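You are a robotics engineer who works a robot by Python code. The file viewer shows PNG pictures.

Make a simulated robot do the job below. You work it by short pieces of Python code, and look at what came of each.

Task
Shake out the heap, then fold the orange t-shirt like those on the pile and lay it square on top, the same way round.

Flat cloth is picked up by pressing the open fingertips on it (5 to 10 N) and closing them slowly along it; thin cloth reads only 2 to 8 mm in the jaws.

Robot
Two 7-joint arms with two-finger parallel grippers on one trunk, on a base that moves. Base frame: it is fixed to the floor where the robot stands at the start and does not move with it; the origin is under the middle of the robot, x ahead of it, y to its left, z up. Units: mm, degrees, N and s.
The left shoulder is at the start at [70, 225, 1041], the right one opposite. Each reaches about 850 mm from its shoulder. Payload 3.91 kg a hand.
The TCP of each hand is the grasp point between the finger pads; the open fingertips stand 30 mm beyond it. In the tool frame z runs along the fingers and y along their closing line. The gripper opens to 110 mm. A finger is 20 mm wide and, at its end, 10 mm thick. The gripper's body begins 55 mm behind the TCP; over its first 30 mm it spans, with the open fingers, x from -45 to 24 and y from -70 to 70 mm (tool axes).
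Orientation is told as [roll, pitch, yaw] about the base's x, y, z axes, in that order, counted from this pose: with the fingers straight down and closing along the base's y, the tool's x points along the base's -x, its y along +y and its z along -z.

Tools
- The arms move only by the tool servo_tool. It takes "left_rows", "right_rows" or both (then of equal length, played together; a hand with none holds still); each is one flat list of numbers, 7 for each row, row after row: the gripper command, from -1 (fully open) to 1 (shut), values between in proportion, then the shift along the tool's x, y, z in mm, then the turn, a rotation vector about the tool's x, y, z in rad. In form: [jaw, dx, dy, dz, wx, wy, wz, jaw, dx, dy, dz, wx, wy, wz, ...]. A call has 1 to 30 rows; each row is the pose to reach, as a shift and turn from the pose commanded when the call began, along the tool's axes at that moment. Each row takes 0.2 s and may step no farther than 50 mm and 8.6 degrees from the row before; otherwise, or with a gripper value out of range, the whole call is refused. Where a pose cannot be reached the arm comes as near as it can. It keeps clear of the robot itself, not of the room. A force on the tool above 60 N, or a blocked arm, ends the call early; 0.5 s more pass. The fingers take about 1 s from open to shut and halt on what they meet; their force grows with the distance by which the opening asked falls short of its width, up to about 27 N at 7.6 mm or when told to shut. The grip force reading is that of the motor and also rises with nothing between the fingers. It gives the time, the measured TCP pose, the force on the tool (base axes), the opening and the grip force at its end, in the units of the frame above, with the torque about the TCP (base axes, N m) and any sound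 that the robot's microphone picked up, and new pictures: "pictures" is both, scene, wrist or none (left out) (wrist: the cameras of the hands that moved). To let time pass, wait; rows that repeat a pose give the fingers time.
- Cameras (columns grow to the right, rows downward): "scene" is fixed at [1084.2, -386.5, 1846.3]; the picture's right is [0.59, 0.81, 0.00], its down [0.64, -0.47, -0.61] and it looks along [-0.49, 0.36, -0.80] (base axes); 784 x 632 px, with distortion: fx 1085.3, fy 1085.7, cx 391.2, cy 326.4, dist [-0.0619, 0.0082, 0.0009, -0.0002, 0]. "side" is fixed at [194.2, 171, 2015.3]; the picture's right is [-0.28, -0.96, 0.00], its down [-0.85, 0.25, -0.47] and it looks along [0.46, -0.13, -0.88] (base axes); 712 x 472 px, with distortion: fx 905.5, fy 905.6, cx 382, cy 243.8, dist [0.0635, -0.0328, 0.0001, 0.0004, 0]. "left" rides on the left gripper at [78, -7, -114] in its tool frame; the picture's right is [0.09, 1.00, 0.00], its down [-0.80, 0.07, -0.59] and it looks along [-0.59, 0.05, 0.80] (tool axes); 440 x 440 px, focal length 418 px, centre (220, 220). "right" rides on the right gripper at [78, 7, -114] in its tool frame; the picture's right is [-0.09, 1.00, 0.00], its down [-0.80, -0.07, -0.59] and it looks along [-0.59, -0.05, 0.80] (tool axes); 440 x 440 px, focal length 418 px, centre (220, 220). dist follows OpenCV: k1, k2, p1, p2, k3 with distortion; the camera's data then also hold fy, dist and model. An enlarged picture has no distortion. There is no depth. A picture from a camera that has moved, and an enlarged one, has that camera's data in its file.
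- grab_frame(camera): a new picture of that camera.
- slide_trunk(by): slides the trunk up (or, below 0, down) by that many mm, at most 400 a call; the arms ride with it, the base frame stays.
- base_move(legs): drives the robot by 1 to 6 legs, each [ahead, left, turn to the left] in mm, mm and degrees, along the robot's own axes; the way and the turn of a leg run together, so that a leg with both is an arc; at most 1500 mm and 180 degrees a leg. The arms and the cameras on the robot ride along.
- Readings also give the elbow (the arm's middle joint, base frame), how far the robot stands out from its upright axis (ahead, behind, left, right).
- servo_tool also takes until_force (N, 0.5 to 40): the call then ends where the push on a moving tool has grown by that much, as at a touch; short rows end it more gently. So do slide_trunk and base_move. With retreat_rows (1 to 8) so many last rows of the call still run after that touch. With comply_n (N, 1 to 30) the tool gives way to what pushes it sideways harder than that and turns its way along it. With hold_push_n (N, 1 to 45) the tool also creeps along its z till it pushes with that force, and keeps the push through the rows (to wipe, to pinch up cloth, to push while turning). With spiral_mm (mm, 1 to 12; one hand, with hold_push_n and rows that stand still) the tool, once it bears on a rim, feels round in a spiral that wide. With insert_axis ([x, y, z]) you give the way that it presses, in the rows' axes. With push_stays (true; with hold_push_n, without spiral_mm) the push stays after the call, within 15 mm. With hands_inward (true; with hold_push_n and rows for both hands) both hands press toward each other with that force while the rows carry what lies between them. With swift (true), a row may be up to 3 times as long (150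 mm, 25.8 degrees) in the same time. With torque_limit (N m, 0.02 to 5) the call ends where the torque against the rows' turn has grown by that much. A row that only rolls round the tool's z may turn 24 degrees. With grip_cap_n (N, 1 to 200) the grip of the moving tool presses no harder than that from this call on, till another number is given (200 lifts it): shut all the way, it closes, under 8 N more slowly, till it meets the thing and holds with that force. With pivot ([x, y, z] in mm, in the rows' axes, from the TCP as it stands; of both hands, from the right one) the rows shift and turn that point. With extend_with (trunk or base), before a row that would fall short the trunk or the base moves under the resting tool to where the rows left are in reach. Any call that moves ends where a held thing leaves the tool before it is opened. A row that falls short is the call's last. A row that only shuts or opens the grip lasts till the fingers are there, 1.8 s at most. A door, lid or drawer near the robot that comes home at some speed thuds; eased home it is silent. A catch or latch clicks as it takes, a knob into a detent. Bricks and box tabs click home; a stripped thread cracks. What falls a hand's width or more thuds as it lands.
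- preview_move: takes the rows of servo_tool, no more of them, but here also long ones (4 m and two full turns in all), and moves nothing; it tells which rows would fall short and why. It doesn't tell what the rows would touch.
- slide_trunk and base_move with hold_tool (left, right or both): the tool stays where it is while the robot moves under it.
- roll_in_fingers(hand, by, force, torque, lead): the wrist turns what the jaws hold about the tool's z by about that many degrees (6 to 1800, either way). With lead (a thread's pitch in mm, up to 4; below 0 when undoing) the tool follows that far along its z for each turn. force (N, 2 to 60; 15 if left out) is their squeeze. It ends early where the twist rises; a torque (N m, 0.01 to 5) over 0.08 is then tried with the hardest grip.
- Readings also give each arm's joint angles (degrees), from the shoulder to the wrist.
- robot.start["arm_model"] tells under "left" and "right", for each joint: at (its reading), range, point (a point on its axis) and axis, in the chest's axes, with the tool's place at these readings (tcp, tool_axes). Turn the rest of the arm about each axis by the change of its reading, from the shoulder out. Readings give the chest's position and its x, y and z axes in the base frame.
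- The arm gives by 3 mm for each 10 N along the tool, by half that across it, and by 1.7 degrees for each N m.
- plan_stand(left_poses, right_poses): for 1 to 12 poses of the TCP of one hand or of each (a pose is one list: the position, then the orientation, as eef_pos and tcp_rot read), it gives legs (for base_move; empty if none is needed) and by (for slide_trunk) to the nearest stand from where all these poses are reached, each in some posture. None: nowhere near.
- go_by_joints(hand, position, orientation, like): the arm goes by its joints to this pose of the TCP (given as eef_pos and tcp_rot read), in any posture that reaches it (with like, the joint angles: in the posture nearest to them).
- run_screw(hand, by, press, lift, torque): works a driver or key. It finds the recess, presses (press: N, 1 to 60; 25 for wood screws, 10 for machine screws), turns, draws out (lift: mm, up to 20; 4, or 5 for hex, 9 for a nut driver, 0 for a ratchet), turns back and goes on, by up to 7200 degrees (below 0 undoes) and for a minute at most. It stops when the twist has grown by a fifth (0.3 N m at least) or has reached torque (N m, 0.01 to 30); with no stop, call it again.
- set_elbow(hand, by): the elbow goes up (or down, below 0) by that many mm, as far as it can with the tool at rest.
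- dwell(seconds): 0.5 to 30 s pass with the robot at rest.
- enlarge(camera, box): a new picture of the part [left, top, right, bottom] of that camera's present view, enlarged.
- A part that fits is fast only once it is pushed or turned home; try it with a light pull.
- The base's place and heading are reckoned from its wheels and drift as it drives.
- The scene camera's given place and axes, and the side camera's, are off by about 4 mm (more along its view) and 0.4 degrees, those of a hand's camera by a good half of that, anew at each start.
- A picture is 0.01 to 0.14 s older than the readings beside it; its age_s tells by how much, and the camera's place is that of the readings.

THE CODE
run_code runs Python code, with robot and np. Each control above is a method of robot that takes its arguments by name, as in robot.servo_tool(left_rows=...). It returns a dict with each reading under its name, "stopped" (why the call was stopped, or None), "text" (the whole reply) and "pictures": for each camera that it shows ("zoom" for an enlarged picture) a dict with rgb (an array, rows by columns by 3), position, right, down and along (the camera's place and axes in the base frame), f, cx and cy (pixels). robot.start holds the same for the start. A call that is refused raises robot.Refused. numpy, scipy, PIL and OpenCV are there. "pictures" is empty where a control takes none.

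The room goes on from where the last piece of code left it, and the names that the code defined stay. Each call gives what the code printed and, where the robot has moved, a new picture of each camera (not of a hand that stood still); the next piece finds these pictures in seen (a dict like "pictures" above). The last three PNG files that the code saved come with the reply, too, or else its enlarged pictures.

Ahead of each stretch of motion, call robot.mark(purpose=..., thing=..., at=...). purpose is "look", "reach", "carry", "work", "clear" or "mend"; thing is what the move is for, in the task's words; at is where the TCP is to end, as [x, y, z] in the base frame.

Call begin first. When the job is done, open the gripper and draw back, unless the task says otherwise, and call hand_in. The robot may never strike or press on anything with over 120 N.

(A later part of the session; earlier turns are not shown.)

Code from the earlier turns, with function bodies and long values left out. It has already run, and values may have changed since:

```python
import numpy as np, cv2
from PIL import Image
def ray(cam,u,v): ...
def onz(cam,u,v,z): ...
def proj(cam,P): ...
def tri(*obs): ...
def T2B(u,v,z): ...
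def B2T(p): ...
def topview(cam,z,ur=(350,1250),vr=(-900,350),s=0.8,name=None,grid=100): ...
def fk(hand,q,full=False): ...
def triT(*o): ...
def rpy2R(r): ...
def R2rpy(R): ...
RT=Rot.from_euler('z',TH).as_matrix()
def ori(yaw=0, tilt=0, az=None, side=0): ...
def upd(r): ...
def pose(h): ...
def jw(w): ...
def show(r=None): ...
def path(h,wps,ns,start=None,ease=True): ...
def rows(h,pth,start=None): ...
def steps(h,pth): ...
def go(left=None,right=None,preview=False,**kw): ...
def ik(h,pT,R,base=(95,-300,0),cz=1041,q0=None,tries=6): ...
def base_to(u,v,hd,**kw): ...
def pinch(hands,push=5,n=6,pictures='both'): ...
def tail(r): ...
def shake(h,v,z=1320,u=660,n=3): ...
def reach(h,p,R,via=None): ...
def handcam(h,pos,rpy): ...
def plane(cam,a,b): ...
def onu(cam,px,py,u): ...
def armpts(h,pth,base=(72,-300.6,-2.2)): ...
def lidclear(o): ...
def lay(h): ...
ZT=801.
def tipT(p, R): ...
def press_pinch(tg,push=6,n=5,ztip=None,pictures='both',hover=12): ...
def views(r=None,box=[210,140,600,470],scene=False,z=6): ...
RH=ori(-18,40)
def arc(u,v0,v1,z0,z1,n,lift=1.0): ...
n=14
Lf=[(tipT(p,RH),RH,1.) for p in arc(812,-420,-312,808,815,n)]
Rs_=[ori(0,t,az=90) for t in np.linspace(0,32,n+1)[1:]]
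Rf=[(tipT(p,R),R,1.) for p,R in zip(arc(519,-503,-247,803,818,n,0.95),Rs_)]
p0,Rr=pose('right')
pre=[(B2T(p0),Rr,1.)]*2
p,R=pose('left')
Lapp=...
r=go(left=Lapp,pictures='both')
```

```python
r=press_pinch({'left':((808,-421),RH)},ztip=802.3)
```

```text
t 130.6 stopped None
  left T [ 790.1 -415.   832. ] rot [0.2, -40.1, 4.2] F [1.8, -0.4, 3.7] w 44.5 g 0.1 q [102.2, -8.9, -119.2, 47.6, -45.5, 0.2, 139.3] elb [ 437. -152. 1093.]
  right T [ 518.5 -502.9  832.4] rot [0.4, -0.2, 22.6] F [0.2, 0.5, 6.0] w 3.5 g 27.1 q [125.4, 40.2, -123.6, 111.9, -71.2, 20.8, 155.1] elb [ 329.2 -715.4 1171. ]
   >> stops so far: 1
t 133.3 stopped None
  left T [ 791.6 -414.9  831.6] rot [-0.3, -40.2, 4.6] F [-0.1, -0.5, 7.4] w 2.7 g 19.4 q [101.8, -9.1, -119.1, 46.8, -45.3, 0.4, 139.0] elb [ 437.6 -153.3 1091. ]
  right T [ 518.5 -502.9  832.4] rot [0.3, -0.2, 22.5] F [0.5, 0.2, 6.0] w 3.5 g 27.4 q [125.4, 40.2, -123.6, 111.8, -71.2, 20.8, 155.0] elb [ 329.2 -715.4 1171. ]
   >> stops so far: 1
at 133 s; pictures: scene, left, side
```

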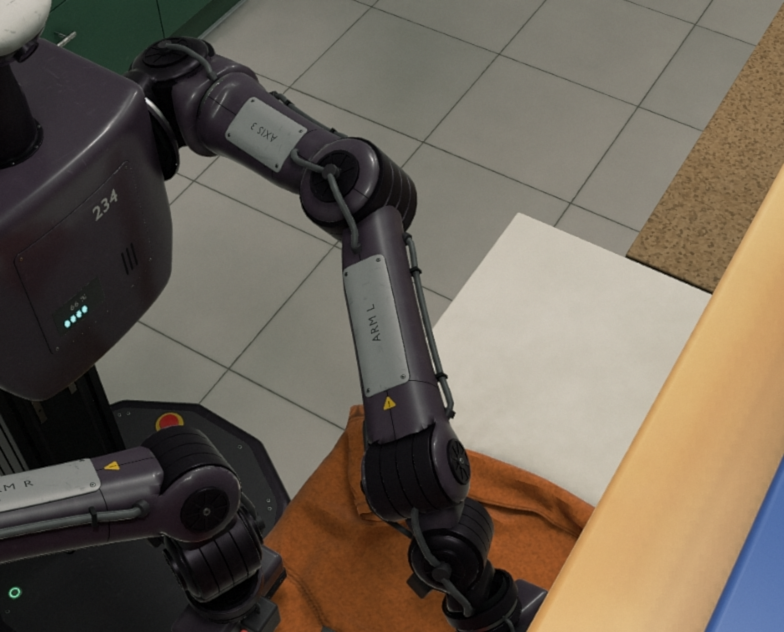

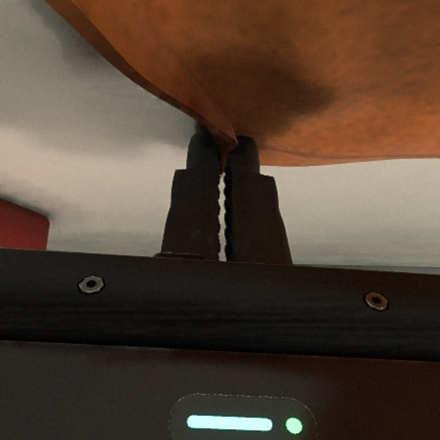

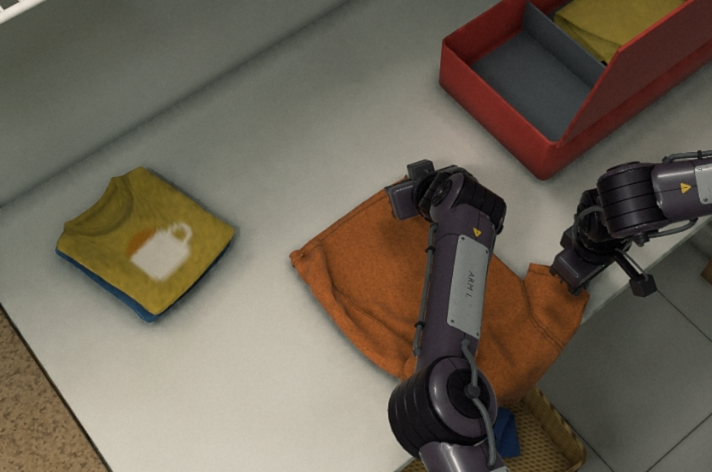

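```python
sd=seen['side'];print([B2T(onz(sd,*p,ZT+8))[:2] for p in [(291,256),(300,282),(335,330),(372,363)]])
n=14
tl=B2T(pose('left')[0])+30*(RT.T@pose('left')[1])[:,2]; print(tl)
Lf=[(tipT(p,RH),RH,1.) for p in arc((tl[0],tl[0]+4),tl[1],-326,809,816,n,1.0)]
Rs_=[ori(0,t,az=90) for t in np.linspace(0,28,n+1)[1:]]
Rf=[(tipT(p,R),R,1.) for p,R in zip(arc((519,517),-503,-246,803,822,n,0.93),Rs_)]
r=go(left=Lf,right=Rf,preview=True)
if 'every row' in r['text']:
    robot.mark(purpose='work',thing='orange t-shirt (fold right side in)',at=list(map(float,T2B(*Rf[-1][0]))))
    r=go(left=Lf,right=Rf,pictures='both');tail(r);views(scene=True)
```

```text
[array([ 820.9, -202.3]), array([ 777.5, -187.2]), array([ 684.1, -181.2]), array([ 611.4, -191.5])]
[ 810.  -420.9  808.7]
[('left', (np.float64(15.9), np.float64(0.3))), ('right', (np.float64(41.8), np.float64(2.0)))]
every row is in reach
t 137.3 stopped None
  left T [ 797.4 -320.1  836.3] rot [0.2, -39.7, 4.3] F [0.8, -0.6, 1.0] w 2.3 g 18.7 q [106.0, 7.6, -119.6, 63.7, -42.8, -2.1, 136.5] elb [ 442.1  -66.4 1114. ]
  right T [ 515.9 -260.3  844.4] rot [27.6, 0.0, 22.7] F [0.2, -0.2, 0.5] w 3.5 g 27.3 q [99.0, 26.0, -92.9, 104.2, -61.5, 13.5, 170.8] elb [ 405.7 -650.7 1083. ]
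   >> stops so far: 1
at 137 s; pictures: scene, right, left, side, b.png, a.png
```

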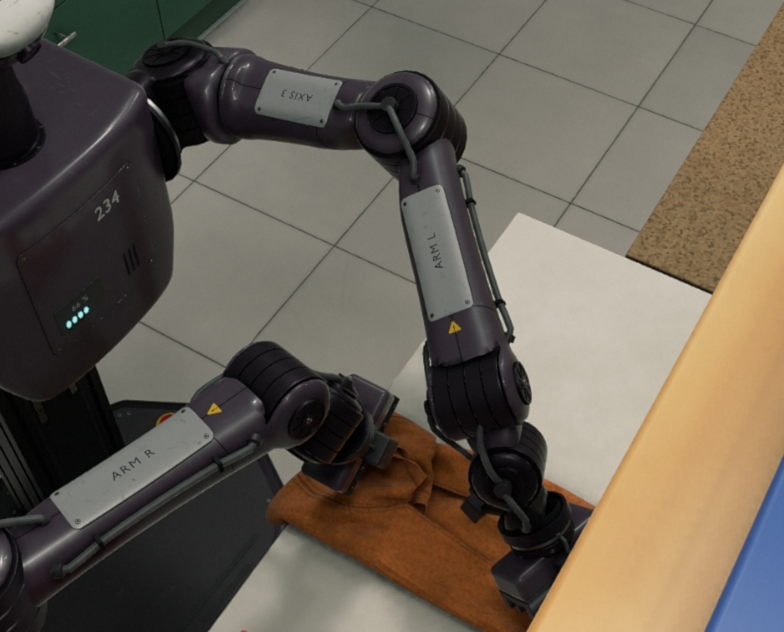

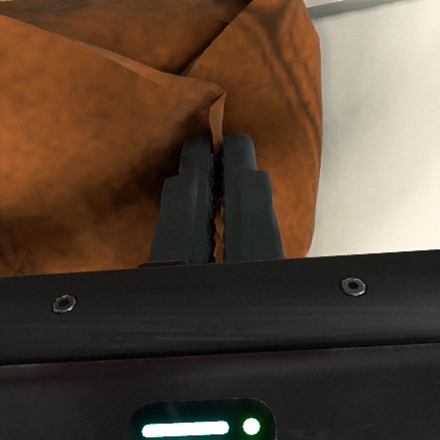

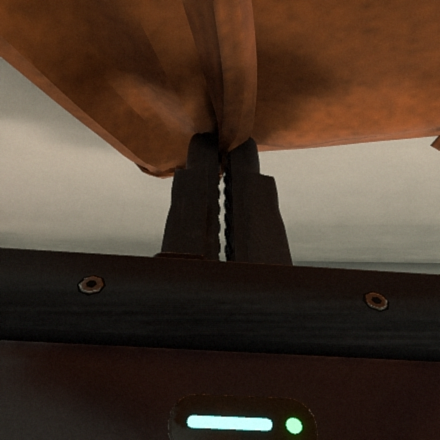

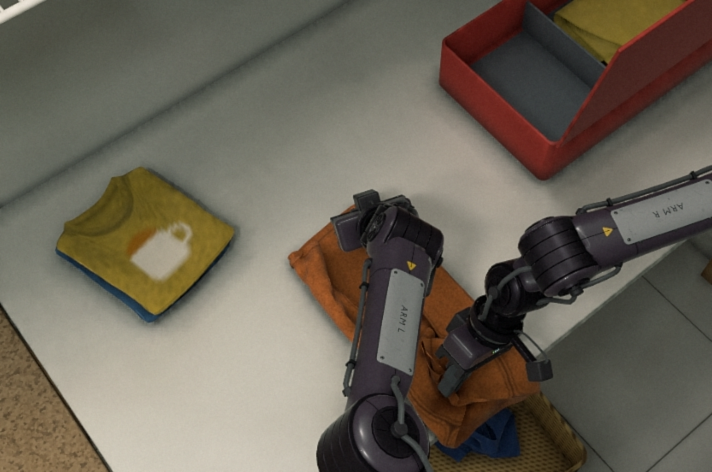

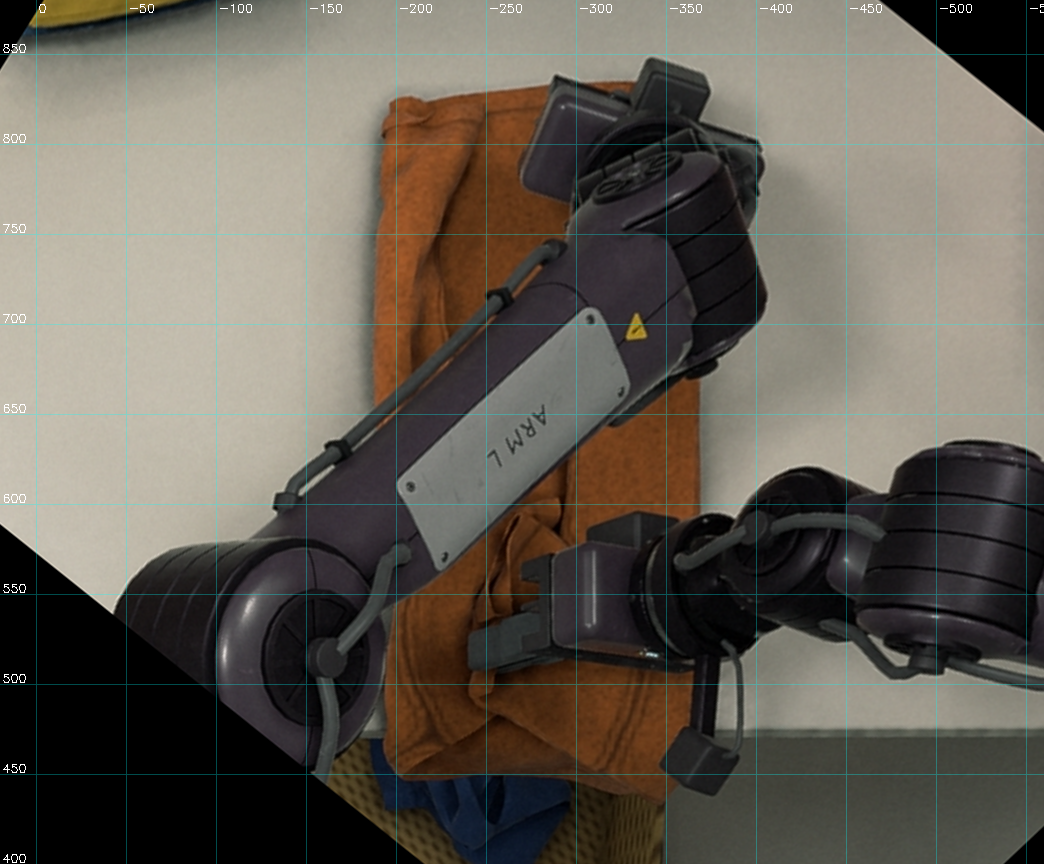

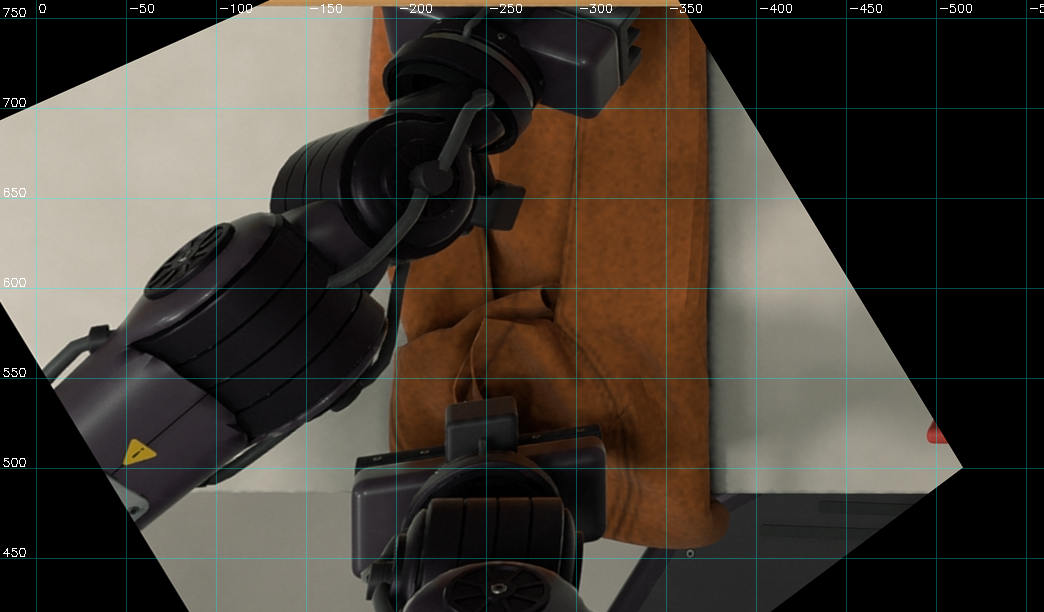

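```python
RL=ori(-70,28);RR=ori(62,33)
def plan_hem():
    Lp=path('left',[((795,-318,872),ori(-22,38),jw(34)),(tipT((812,-245,885),ori(-48,32)),ori(-48,32),jw(44)),(tipT((812,-205,862),RL),RL,jw(44))],[3,6,7])
    Rp=path('right',[((516,-270,885),ori(4,26,az=88),jw(34)),(tipT((620,-350,905),ori(32,24,az=70)),ori(32,24,az=70),jw(44)),(tipT((815,-355,862),RR),RR,jw(44))],[3,6,7])
    return Lp,Rp
Lp,Rp=plan_hem()
go(left=Lp,right=Rp,preview=True)
e1=[(tipT((822,-212,807),RL),RL,1.)];e2=[(tipT((828,-350,807),RR),RR,1.)]
go(left=Lp+e1,right=Rp+e2,preview=True)
print(lidclear(armpts('right',Rp+e2)))
```

```text
[('left', (np.float64(20.1), np.float64(4.4))), ('right', (np.float64(34.9), np.float64(5.1)))]
every row is in reach
[('left', (np.float64(56.3), np.float64(4.4))), ('right', (np.float64(56.7), np.float64(5.1)))]
every row is in reach
[155, 155, 156, 155, 150, 139, 125, 110, 98, 86, 74, 62, 56, 57, 61, 62, 74]
at 137 s; pictures: scene, side
```

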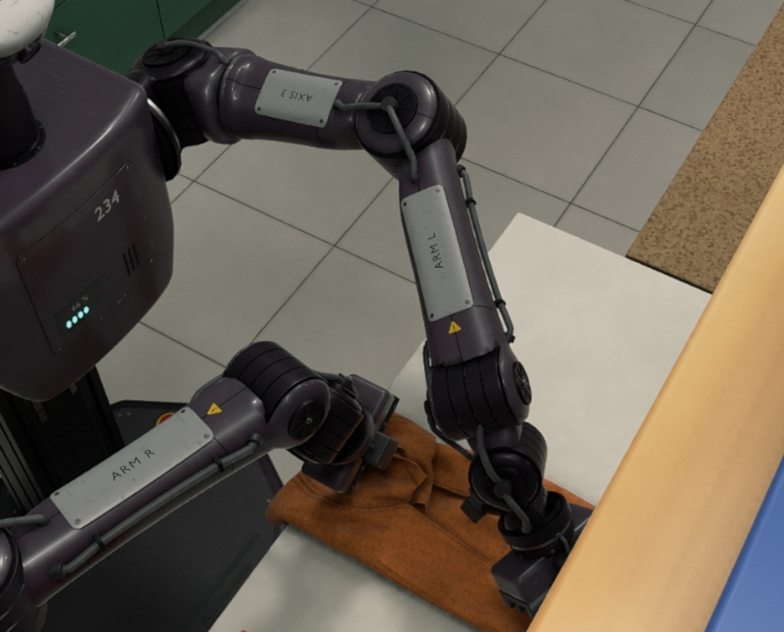

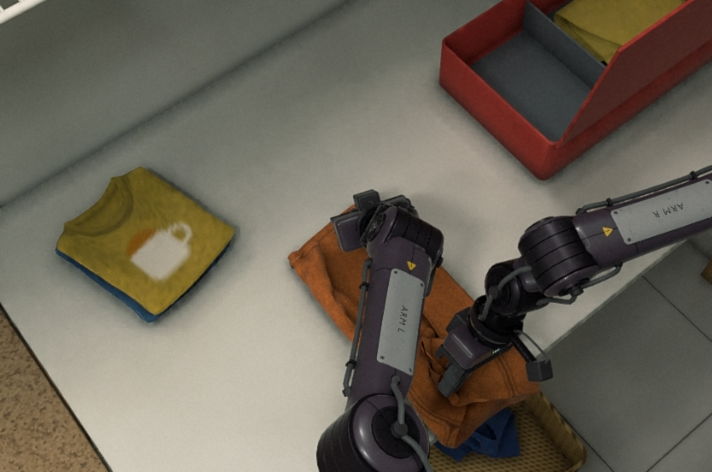

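```python
def open_row(hands,w=22):
    a={}
    for h in hands:
        p,R=pose(h); a[h]=[(B2T(p),R,jw(w))]
    return go(**a,pictures='none')
r=open_row(['left','right'])
robot.mark(purpose='reach',thing='orange t-shirt hem',at=list(map(float,T2B(815,-280,885))))
Lp,Rp=plan_hem()
r=go(left=Lp,right=Rp,pictures='both');tail(r);views(scene=True)
a=topview(r['pictures']['left'],ZT+8,ur=(740,880),vr=(-400,-160),s=4,grid=20);b=topview(r['pictures']['right'],ZT+8,ur=(740,880),vr=(-400,-160),s=4,grid=20)
Image.fromarray(np.vstack([a,b])).save('c.png')
```

```text
t 138.0 stopped None
  left T [ 797.4 -320.2  836.6] rot [0.2, -39.7, 4.3] F [1.2, -0.4, 1.1] w 21.4 g 0.0 q [106.0, 7.6, -119.5, 63.6, -42.9, -2.0, 136.5] elb [ 442.1  -66.4 1114. ]
  right T [ 515.7 -259.9  845.1] rot [27.6, 0.0, 22.7] F [-0.3, 0.0, 0.6] w 22.2 g 0.1 q [99.0, 25.9, -92.8, 104.2, -61.5, 13.6, 170.9] elb [ 405.7 -650.7 1083. ]
t 142.6 stopped None
  left T [ 807.4 -193.   888.6] rot [0.2, -27.9, -47.8] F [1.3, 0.0, 0.3] w 44.5 g 0.0 q [110.8, 11.4, -138.0, 41.3, -34.3, 57.7, 82.2] elb [ 434.9  -41.9 1133. ]
  right T [ 807.5 -369.5  885.6] rot [0.4, -33.1, 84.1] F [-0.4, -0.1, -0.9] w 45.2 g 0.1 q [104.6, 5.0, -121.2, 34.8, -45.5, 46.7, 79.4] elb [ 426.8 -546.9 1107. ]
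   >> stops so far: 1
at 143 s; pictures: scene, right, left, side, b.png, a.png, c.png
```

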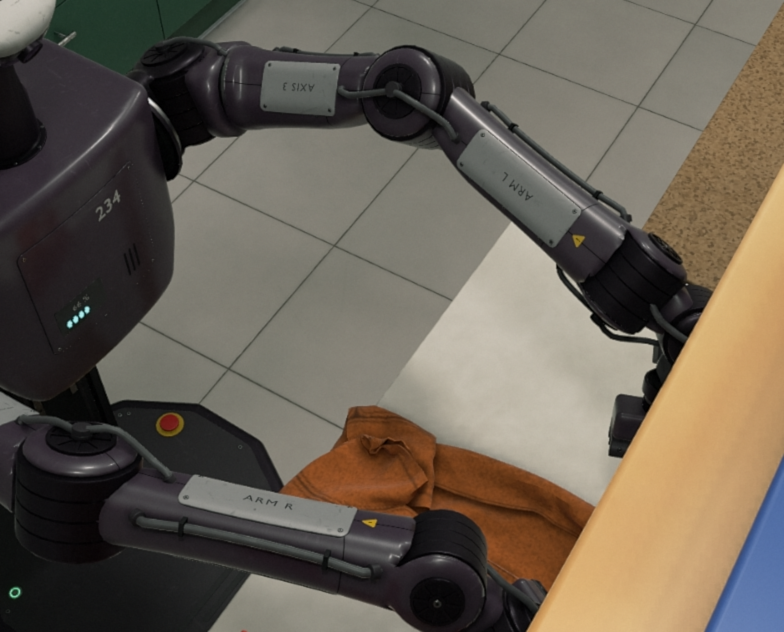

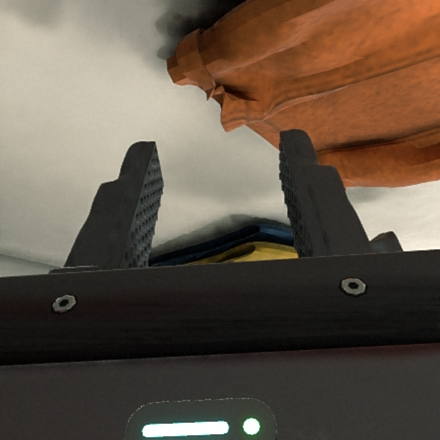

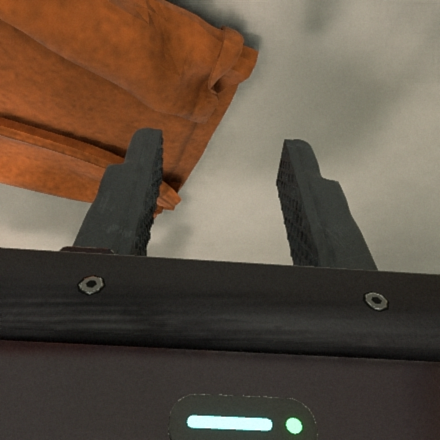

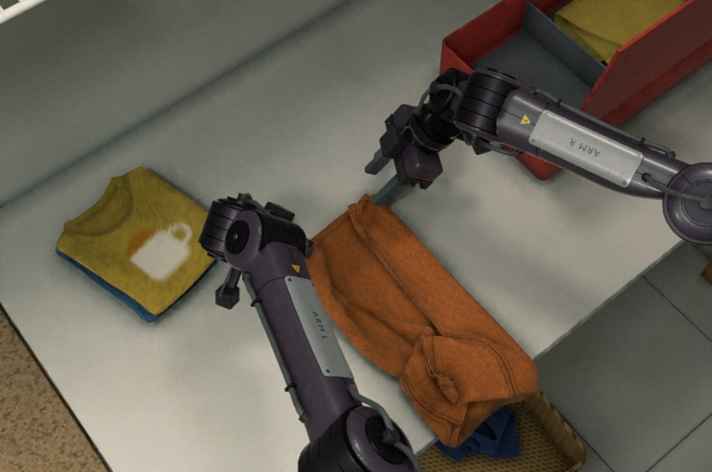

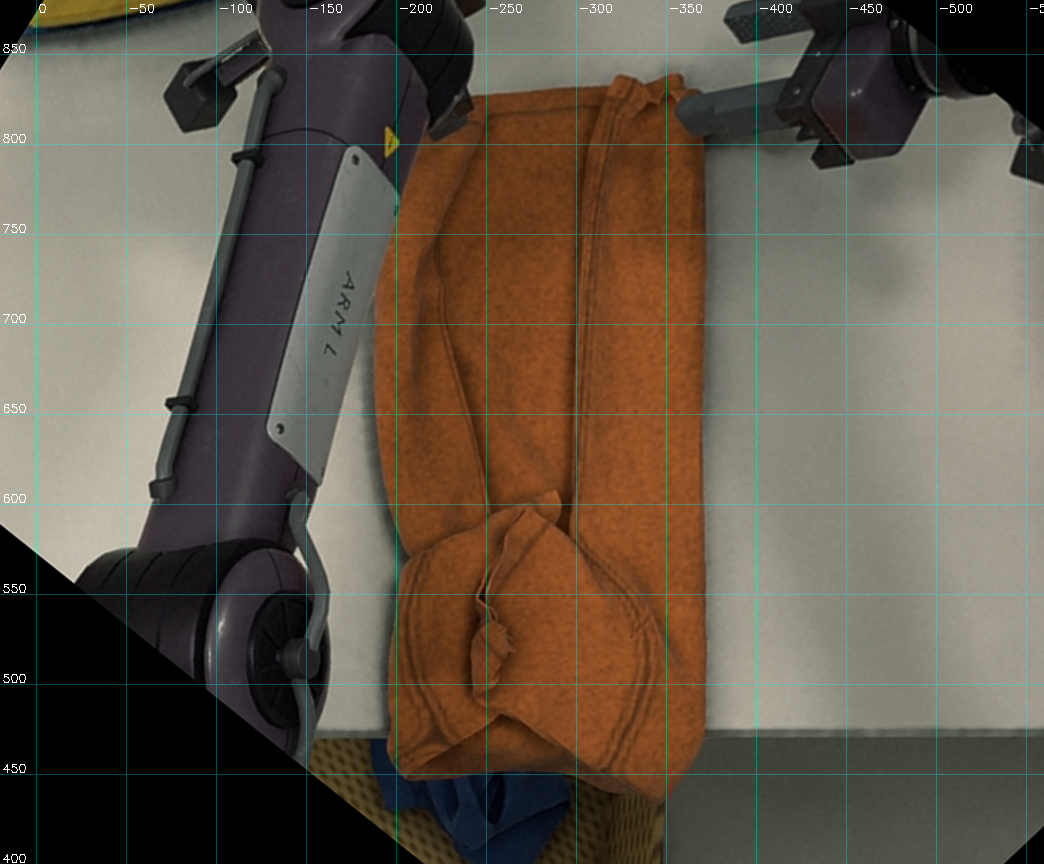

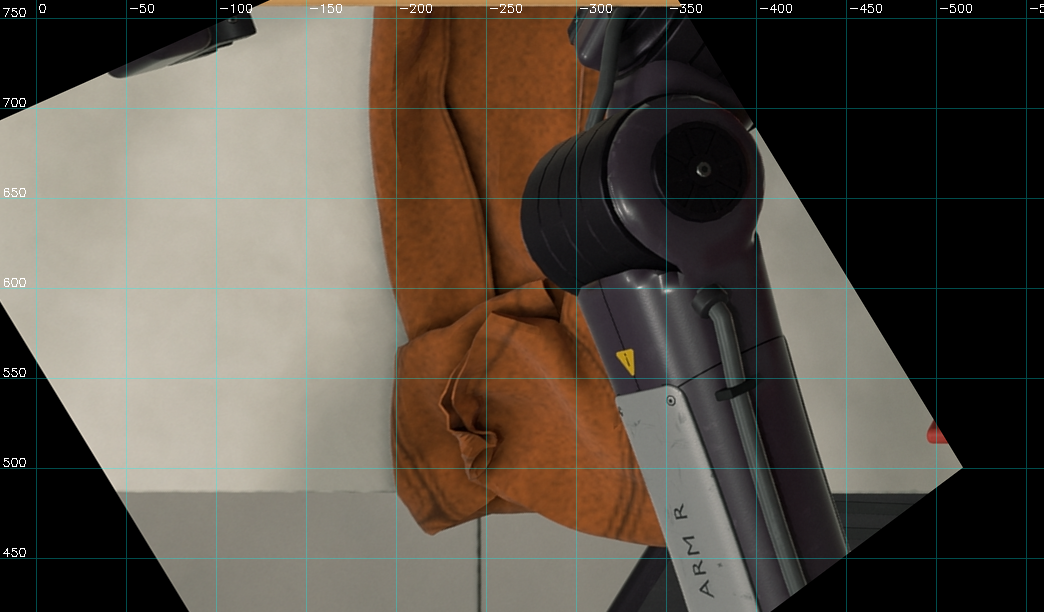

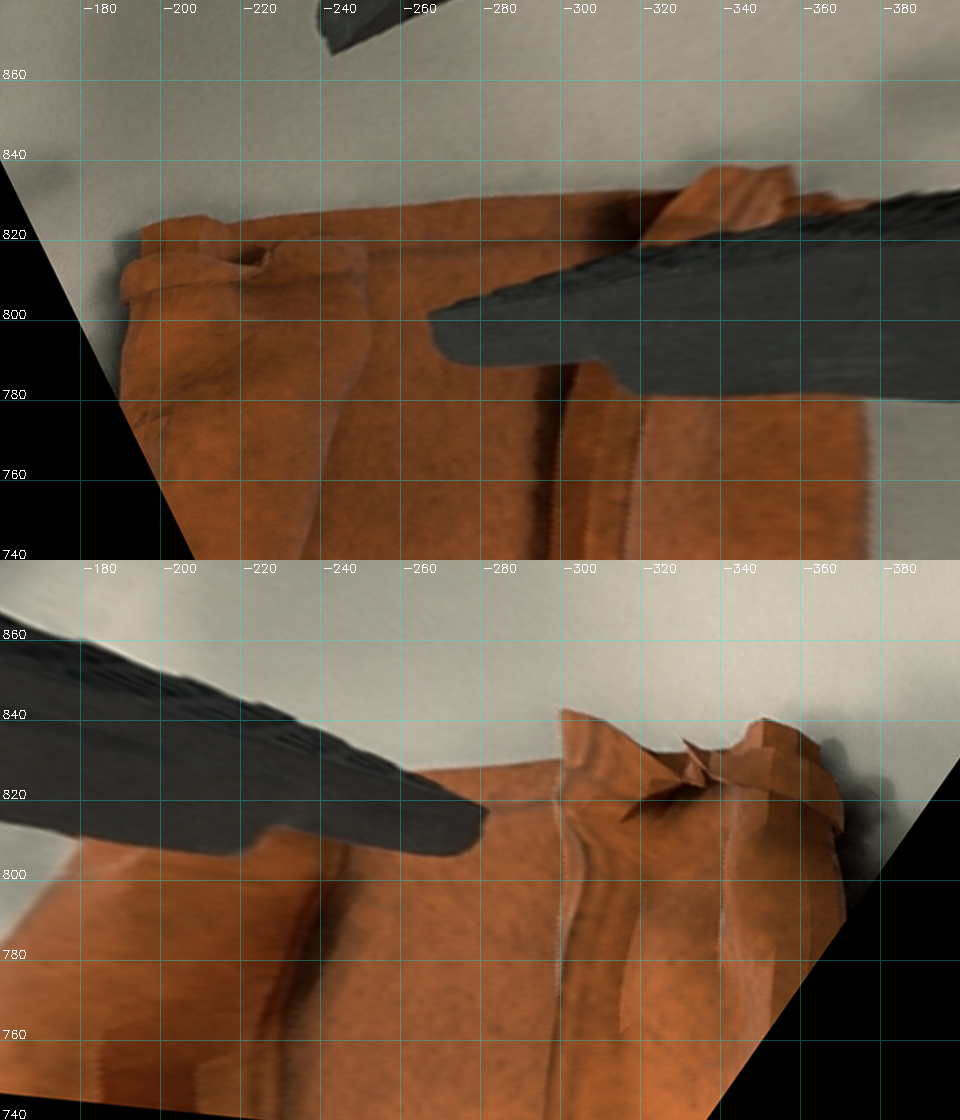

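```python
robot.mark(purpose='reach',thing='orange t-shirt hem corners',at=list(map(float,T2B(818,-280,833))))
r=press_pinch({'left':((818,-217),RL),'right':((828,-344),RR)},ztip=802.8,push=7,hover=18)
```

```text
t 144.0 stopped None
  left T [ 812.8 -203.4  835.3] rot [0.1, -28.1, -47.8] F [1.3, -0.6, 4.3] w 44.5 g 0.0 q [103.8, 9.4, -137.0, 37.2, -31.9, 55.0, 81.9] elb [ 444.6  -52.4 1099. ]
  right T [ 820.9 -357.9  835. ] rot [0.0, -32.8, 84.4] F [-0.2, -0.1, 2.3] w 45.2 g 0.1 q [97.0, -1.8, -126.2, 23.3, -39.6, 50.0, 80.8] elb [ 433.3 -512.8 1066. ]
   >> stops so far: 1
t 153.2 stopped None
  left T [ 813.5 -206.4  834.3] rot [-0.2, -28.4, -47.7] F [1.1, -0.8, 8.8] w 7.0 g 2.8 q [102.7, 8.4, -137.2, 34.8, -31.5, 56.2, 82.1] elb [ 446.4  -58.5 1093. ]
  right T [ 820.8 -355.9  834.4] rot [0.1, -33.4, 84.6] F [-1.8, -0.7, 7.8] w 4.7 g 16.3 q [96.1, -2.6, -126.9, 21.4, -38.6, 51.2, 81.2] elb [ 433.9 -508.7 1061. ]
   >> stops so far: 1
at 153 s; pictures: scene, right, left, side
```

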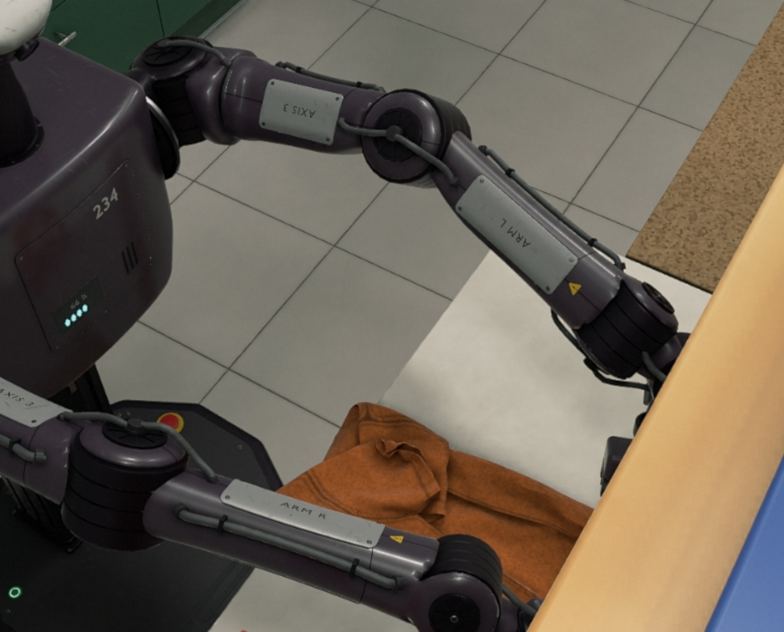

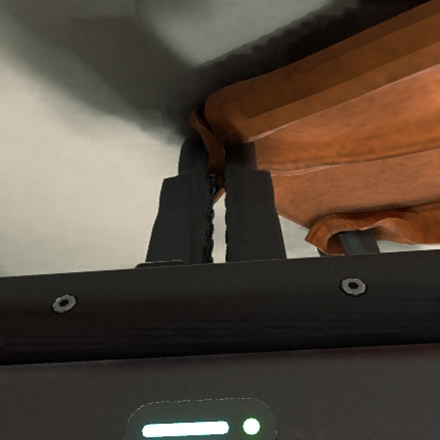

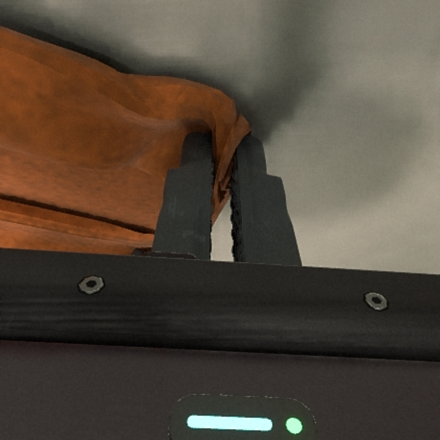

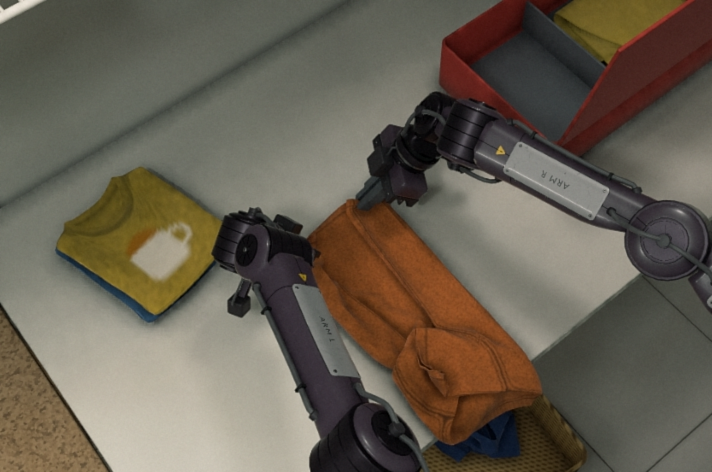

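```python
def tip(h):
    p,R=pose(h); return B2T(p)+30*(RT.T@R)[:,2]
tl,tr=tip('left'),tip('right');print(tl,tr)
n=20
def uarc(t0,u1,v1,z1,n,lift):
    out=[];c=(t0[0]+u1)/2;R=(t0[0]-u1)/2
    for i in range(1,n+1):
        s=i/n; s=s-0.55*np.sin(2*np.pi*s)/(2*np.pi); a=np.pi*s
        out.append((np.array([c+R*np.cos(a),t0[1]+(v1-t0[1])*s,t0[2]+(z1-t0[2])*s+lift*R*np.sin(a)]),s))
    return out
Lf=[(tipT(p,ori(-70-30*s,28-6*s)),ori(-70-30*s,28-6*s),1.) for p,s in uarc(tl,484,-220,828,n,0.9)]
Rf=[(tipT(p,ori(62+38*s,33-11*s)),ori(62+38*s,33-11*s),1.) for p,s in uarc(tr,482,-344,828,n,0.9)]
r=go(left=Lf,right=Rf,preview=True)
print(lidclear(armpts('right',Rf)))
if 'every row' in r['text']:
    robot.mark(purpose='work',thing='orange t-shirt (fold in half)',at=list(map(float,T2B(483,-282,856))))
    r=go(left=Lf,right=Rf,pictures='both');tail(r);views(scene=True,z=14)
```

```text
[ 818.3 -219.8  807.9] [ 828.5 -341.3  809.4]
[('left', (np.float64(40.0), np.float64(2.4))), ('right', (np.float64(41.2), np.float64(3.0)))]
every row is in reach
[85, 85, 85, 84, 81, 77, 73, 73, 81, 83, 88, 100, 115, 130, 142, 151, 157, 160, 162, 164]
t 158.2 stopped None
  left T [ 487.5 -209.1  850.2] rot [-0.1, -21.9, -77.3] F [0.6, -1.0, 1.6] w 3.9 g 27.0 q [129.4, 46.4, -125.8, 121.3, -49.8, 28.2, 70.9] elb [ 334.6  121.7 1171. ]
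  right T [ 484.9 -354.4  850.4] rot [0.1, -21.5, 122.2] F [-1.6, -1.7, 0.4] w 3.9 g 27.2 q [119.1, 36.5, -113.2, 115.8, -53.5, 26.1, 73.4] elb [ 352.2 -699.  1157. ]
   >> stops so far: 1
at 158 s; pictures: scene, right, left, side, b.png, a.png
```

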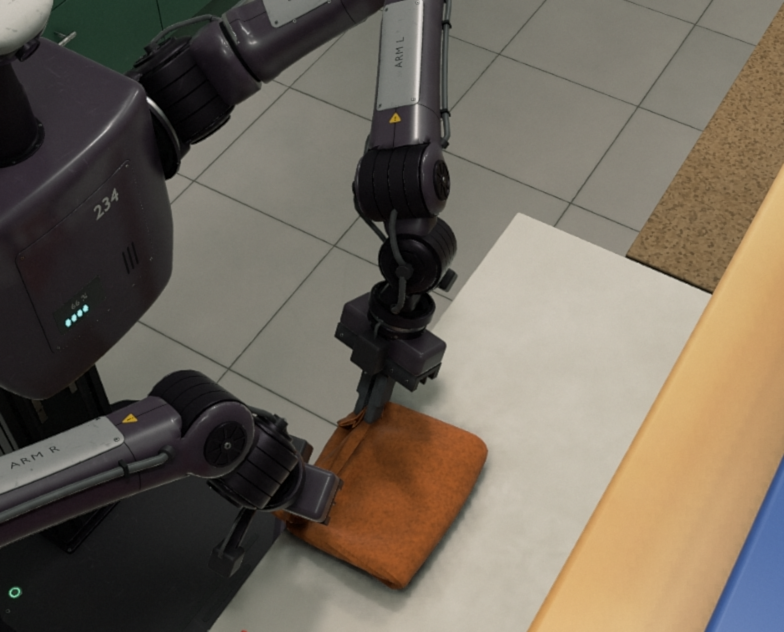

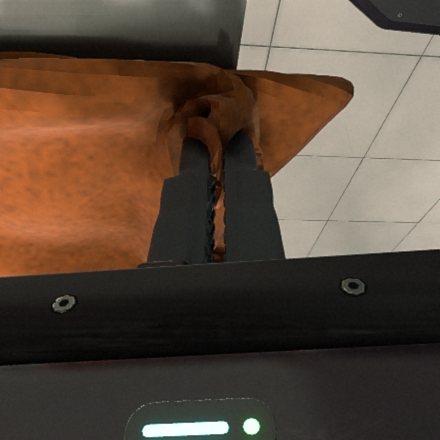

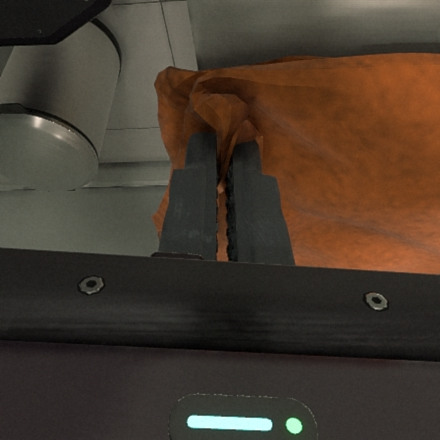

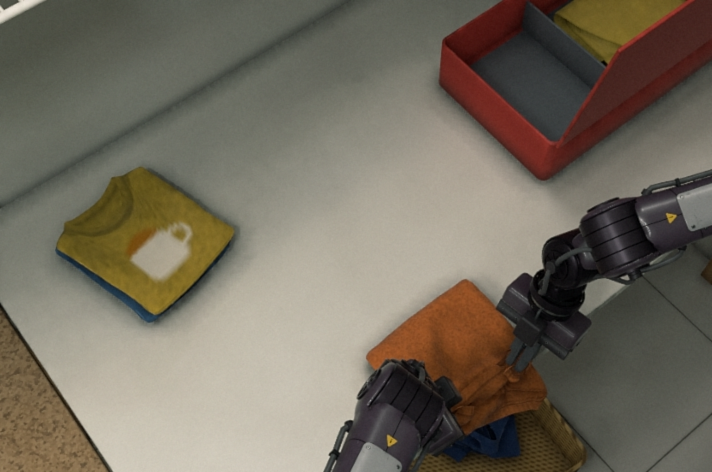

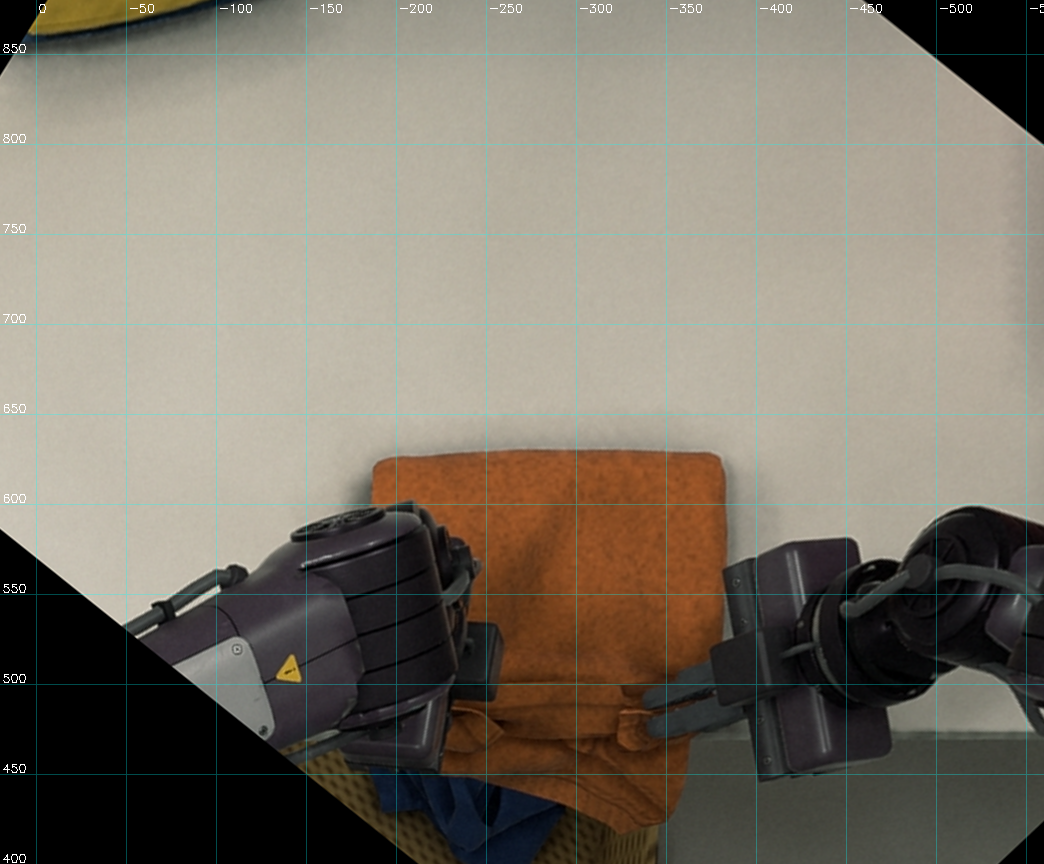

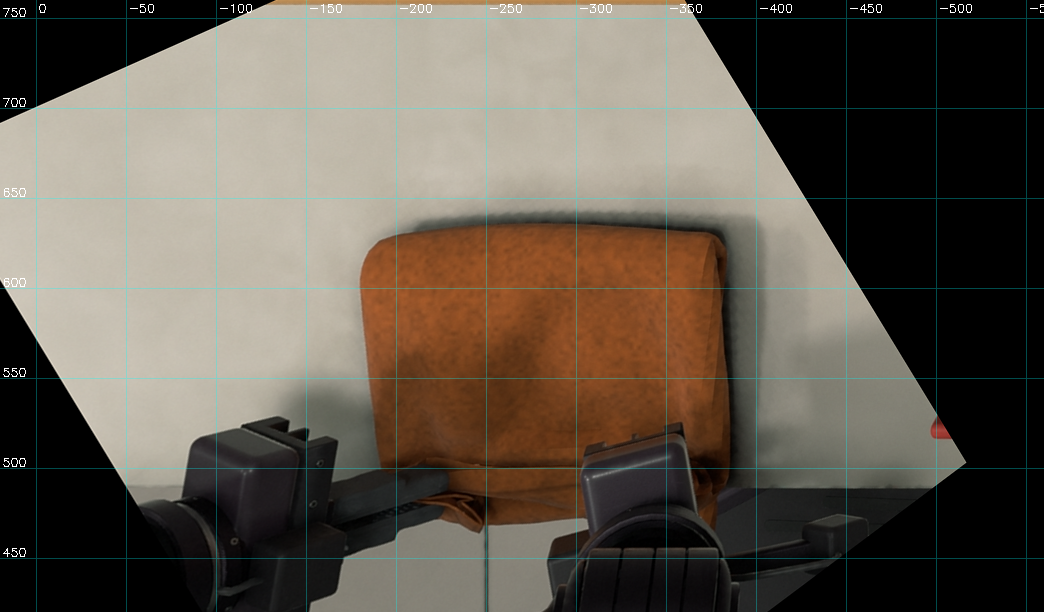

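```python
zd=robot.enlarge(camera='side',box=[420,330,570,450])['pictures']['zoom']
zs=robot.enlarge(camera='scene',box=[260,390,500,600])['pictures']['zoom']
zr=robot.enlarge(camera='right',box=[120,20,380,240])['pictures']['zoom']
Rc,Lc,Sc,Dc=seen['right'],seen['left'],seen['scene'],seen['side']
print('right shoulder',triT((Rc,353,88),(Dc,536,408)),'left shoulder',triT((Lc,162,70),(Sc,340,425)))
print('fold corners',triT((Dc,466,280),(Sc,402,587)),triT((Dc,367,358),(Sc,486,448)))
```

```text
right shoulder (array([ 421.9, -340.4,  774.3]), [3.2, 3.2]) left shoulder (array([ 453.5, -222.7,  765.5]), [2.4, 2.4])
fold corners (array([ 626.5, -377.8,  814.3]), [1.9, 1.9]) (array([ 621.6, -188.9,  813.3]), [1.4, 1.4])
at 158 s; pictures: 199_zoom.png, 200_zoom.png, 201_zoom.png
```

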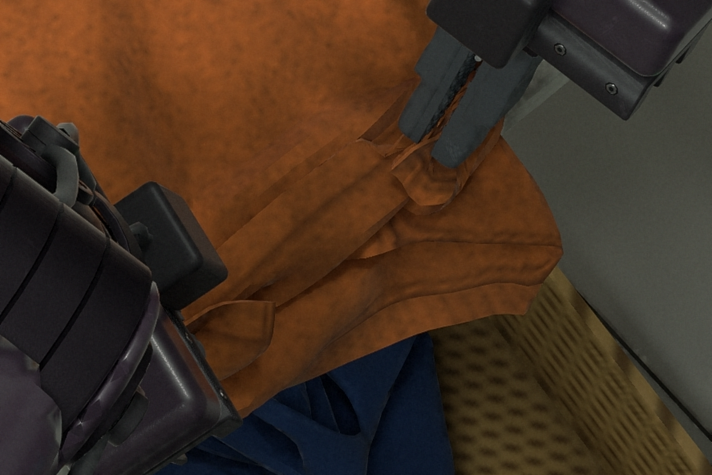

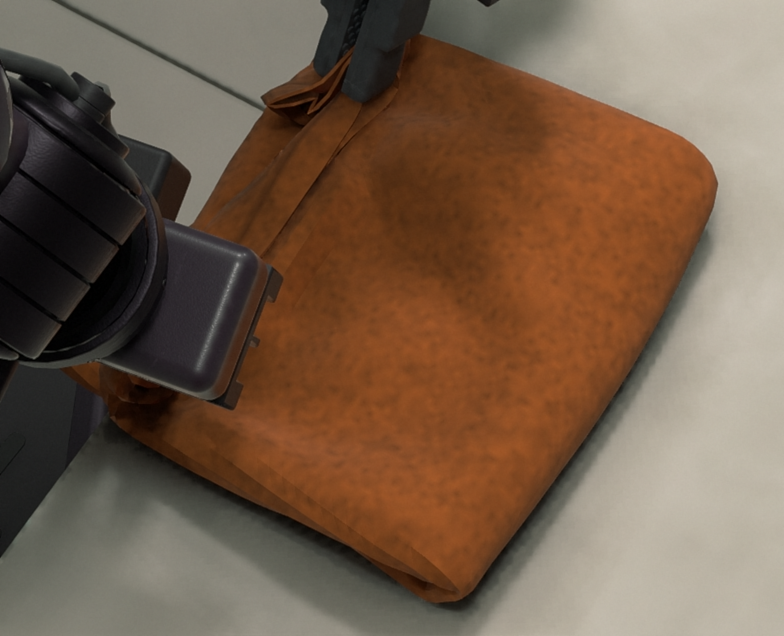

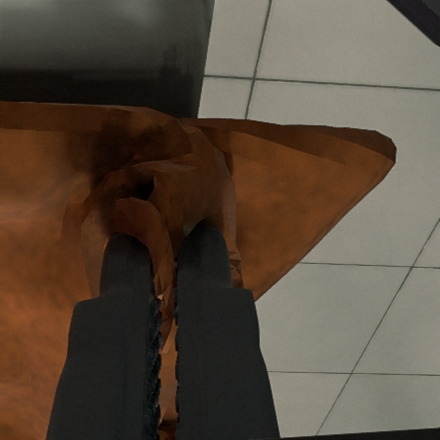

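```python
tl,tr=tip('left'),tip('right');print(tl,tr)
RL2,RR2=pose('left')[1],pose('right')[1]
Lp=path('left',[(tipT((486,-220,872),RL2),None,None),(tipT((470,-220,866),RL2),None,None),(tipT((462,-220,822),RL2),None,None)],[3,2,4])
Rp=path('right',[(tipT((484,-344,872),RR2),None,None),(tipT((466,-344,866),RR2),None,None),(tipT((458,-344,822),RR2),None,None)],[3,2,4])
r=go(left=Lp,right=Rp,pictures='both');tail(r);views(scene=True,z=14)
```

```text
[ 485.5 -220.2  822.4] [ 483.  -343.6  822.5]
t 160.4 stopped None
  left T [ 463.4 -208.6  849.4] rot [-0.1, -21.9, -77.3] F [1.4, 0.0, 1.8] w 3.9 g 26.5 q [130.3, 49.0, -125.2, 126.4, -50.5, 26.4, 73.1] elb [ 324.9  132.2 1168. ]
  right T [ 459.4 -354.4  850.3] rot [0.1, -21.4, 122.2] F [-0.1, -0.2, 0.5] w 3.9 g 26.6 q [119.3, 38.7, -111.8, 121.2, -54.0, 24.2, 76.4] elb [ 346.2 -708.4 1155. ]
   >> stops so far: 1
at 161 s; pictures: scene, right, left, side, b.png, a.png
```

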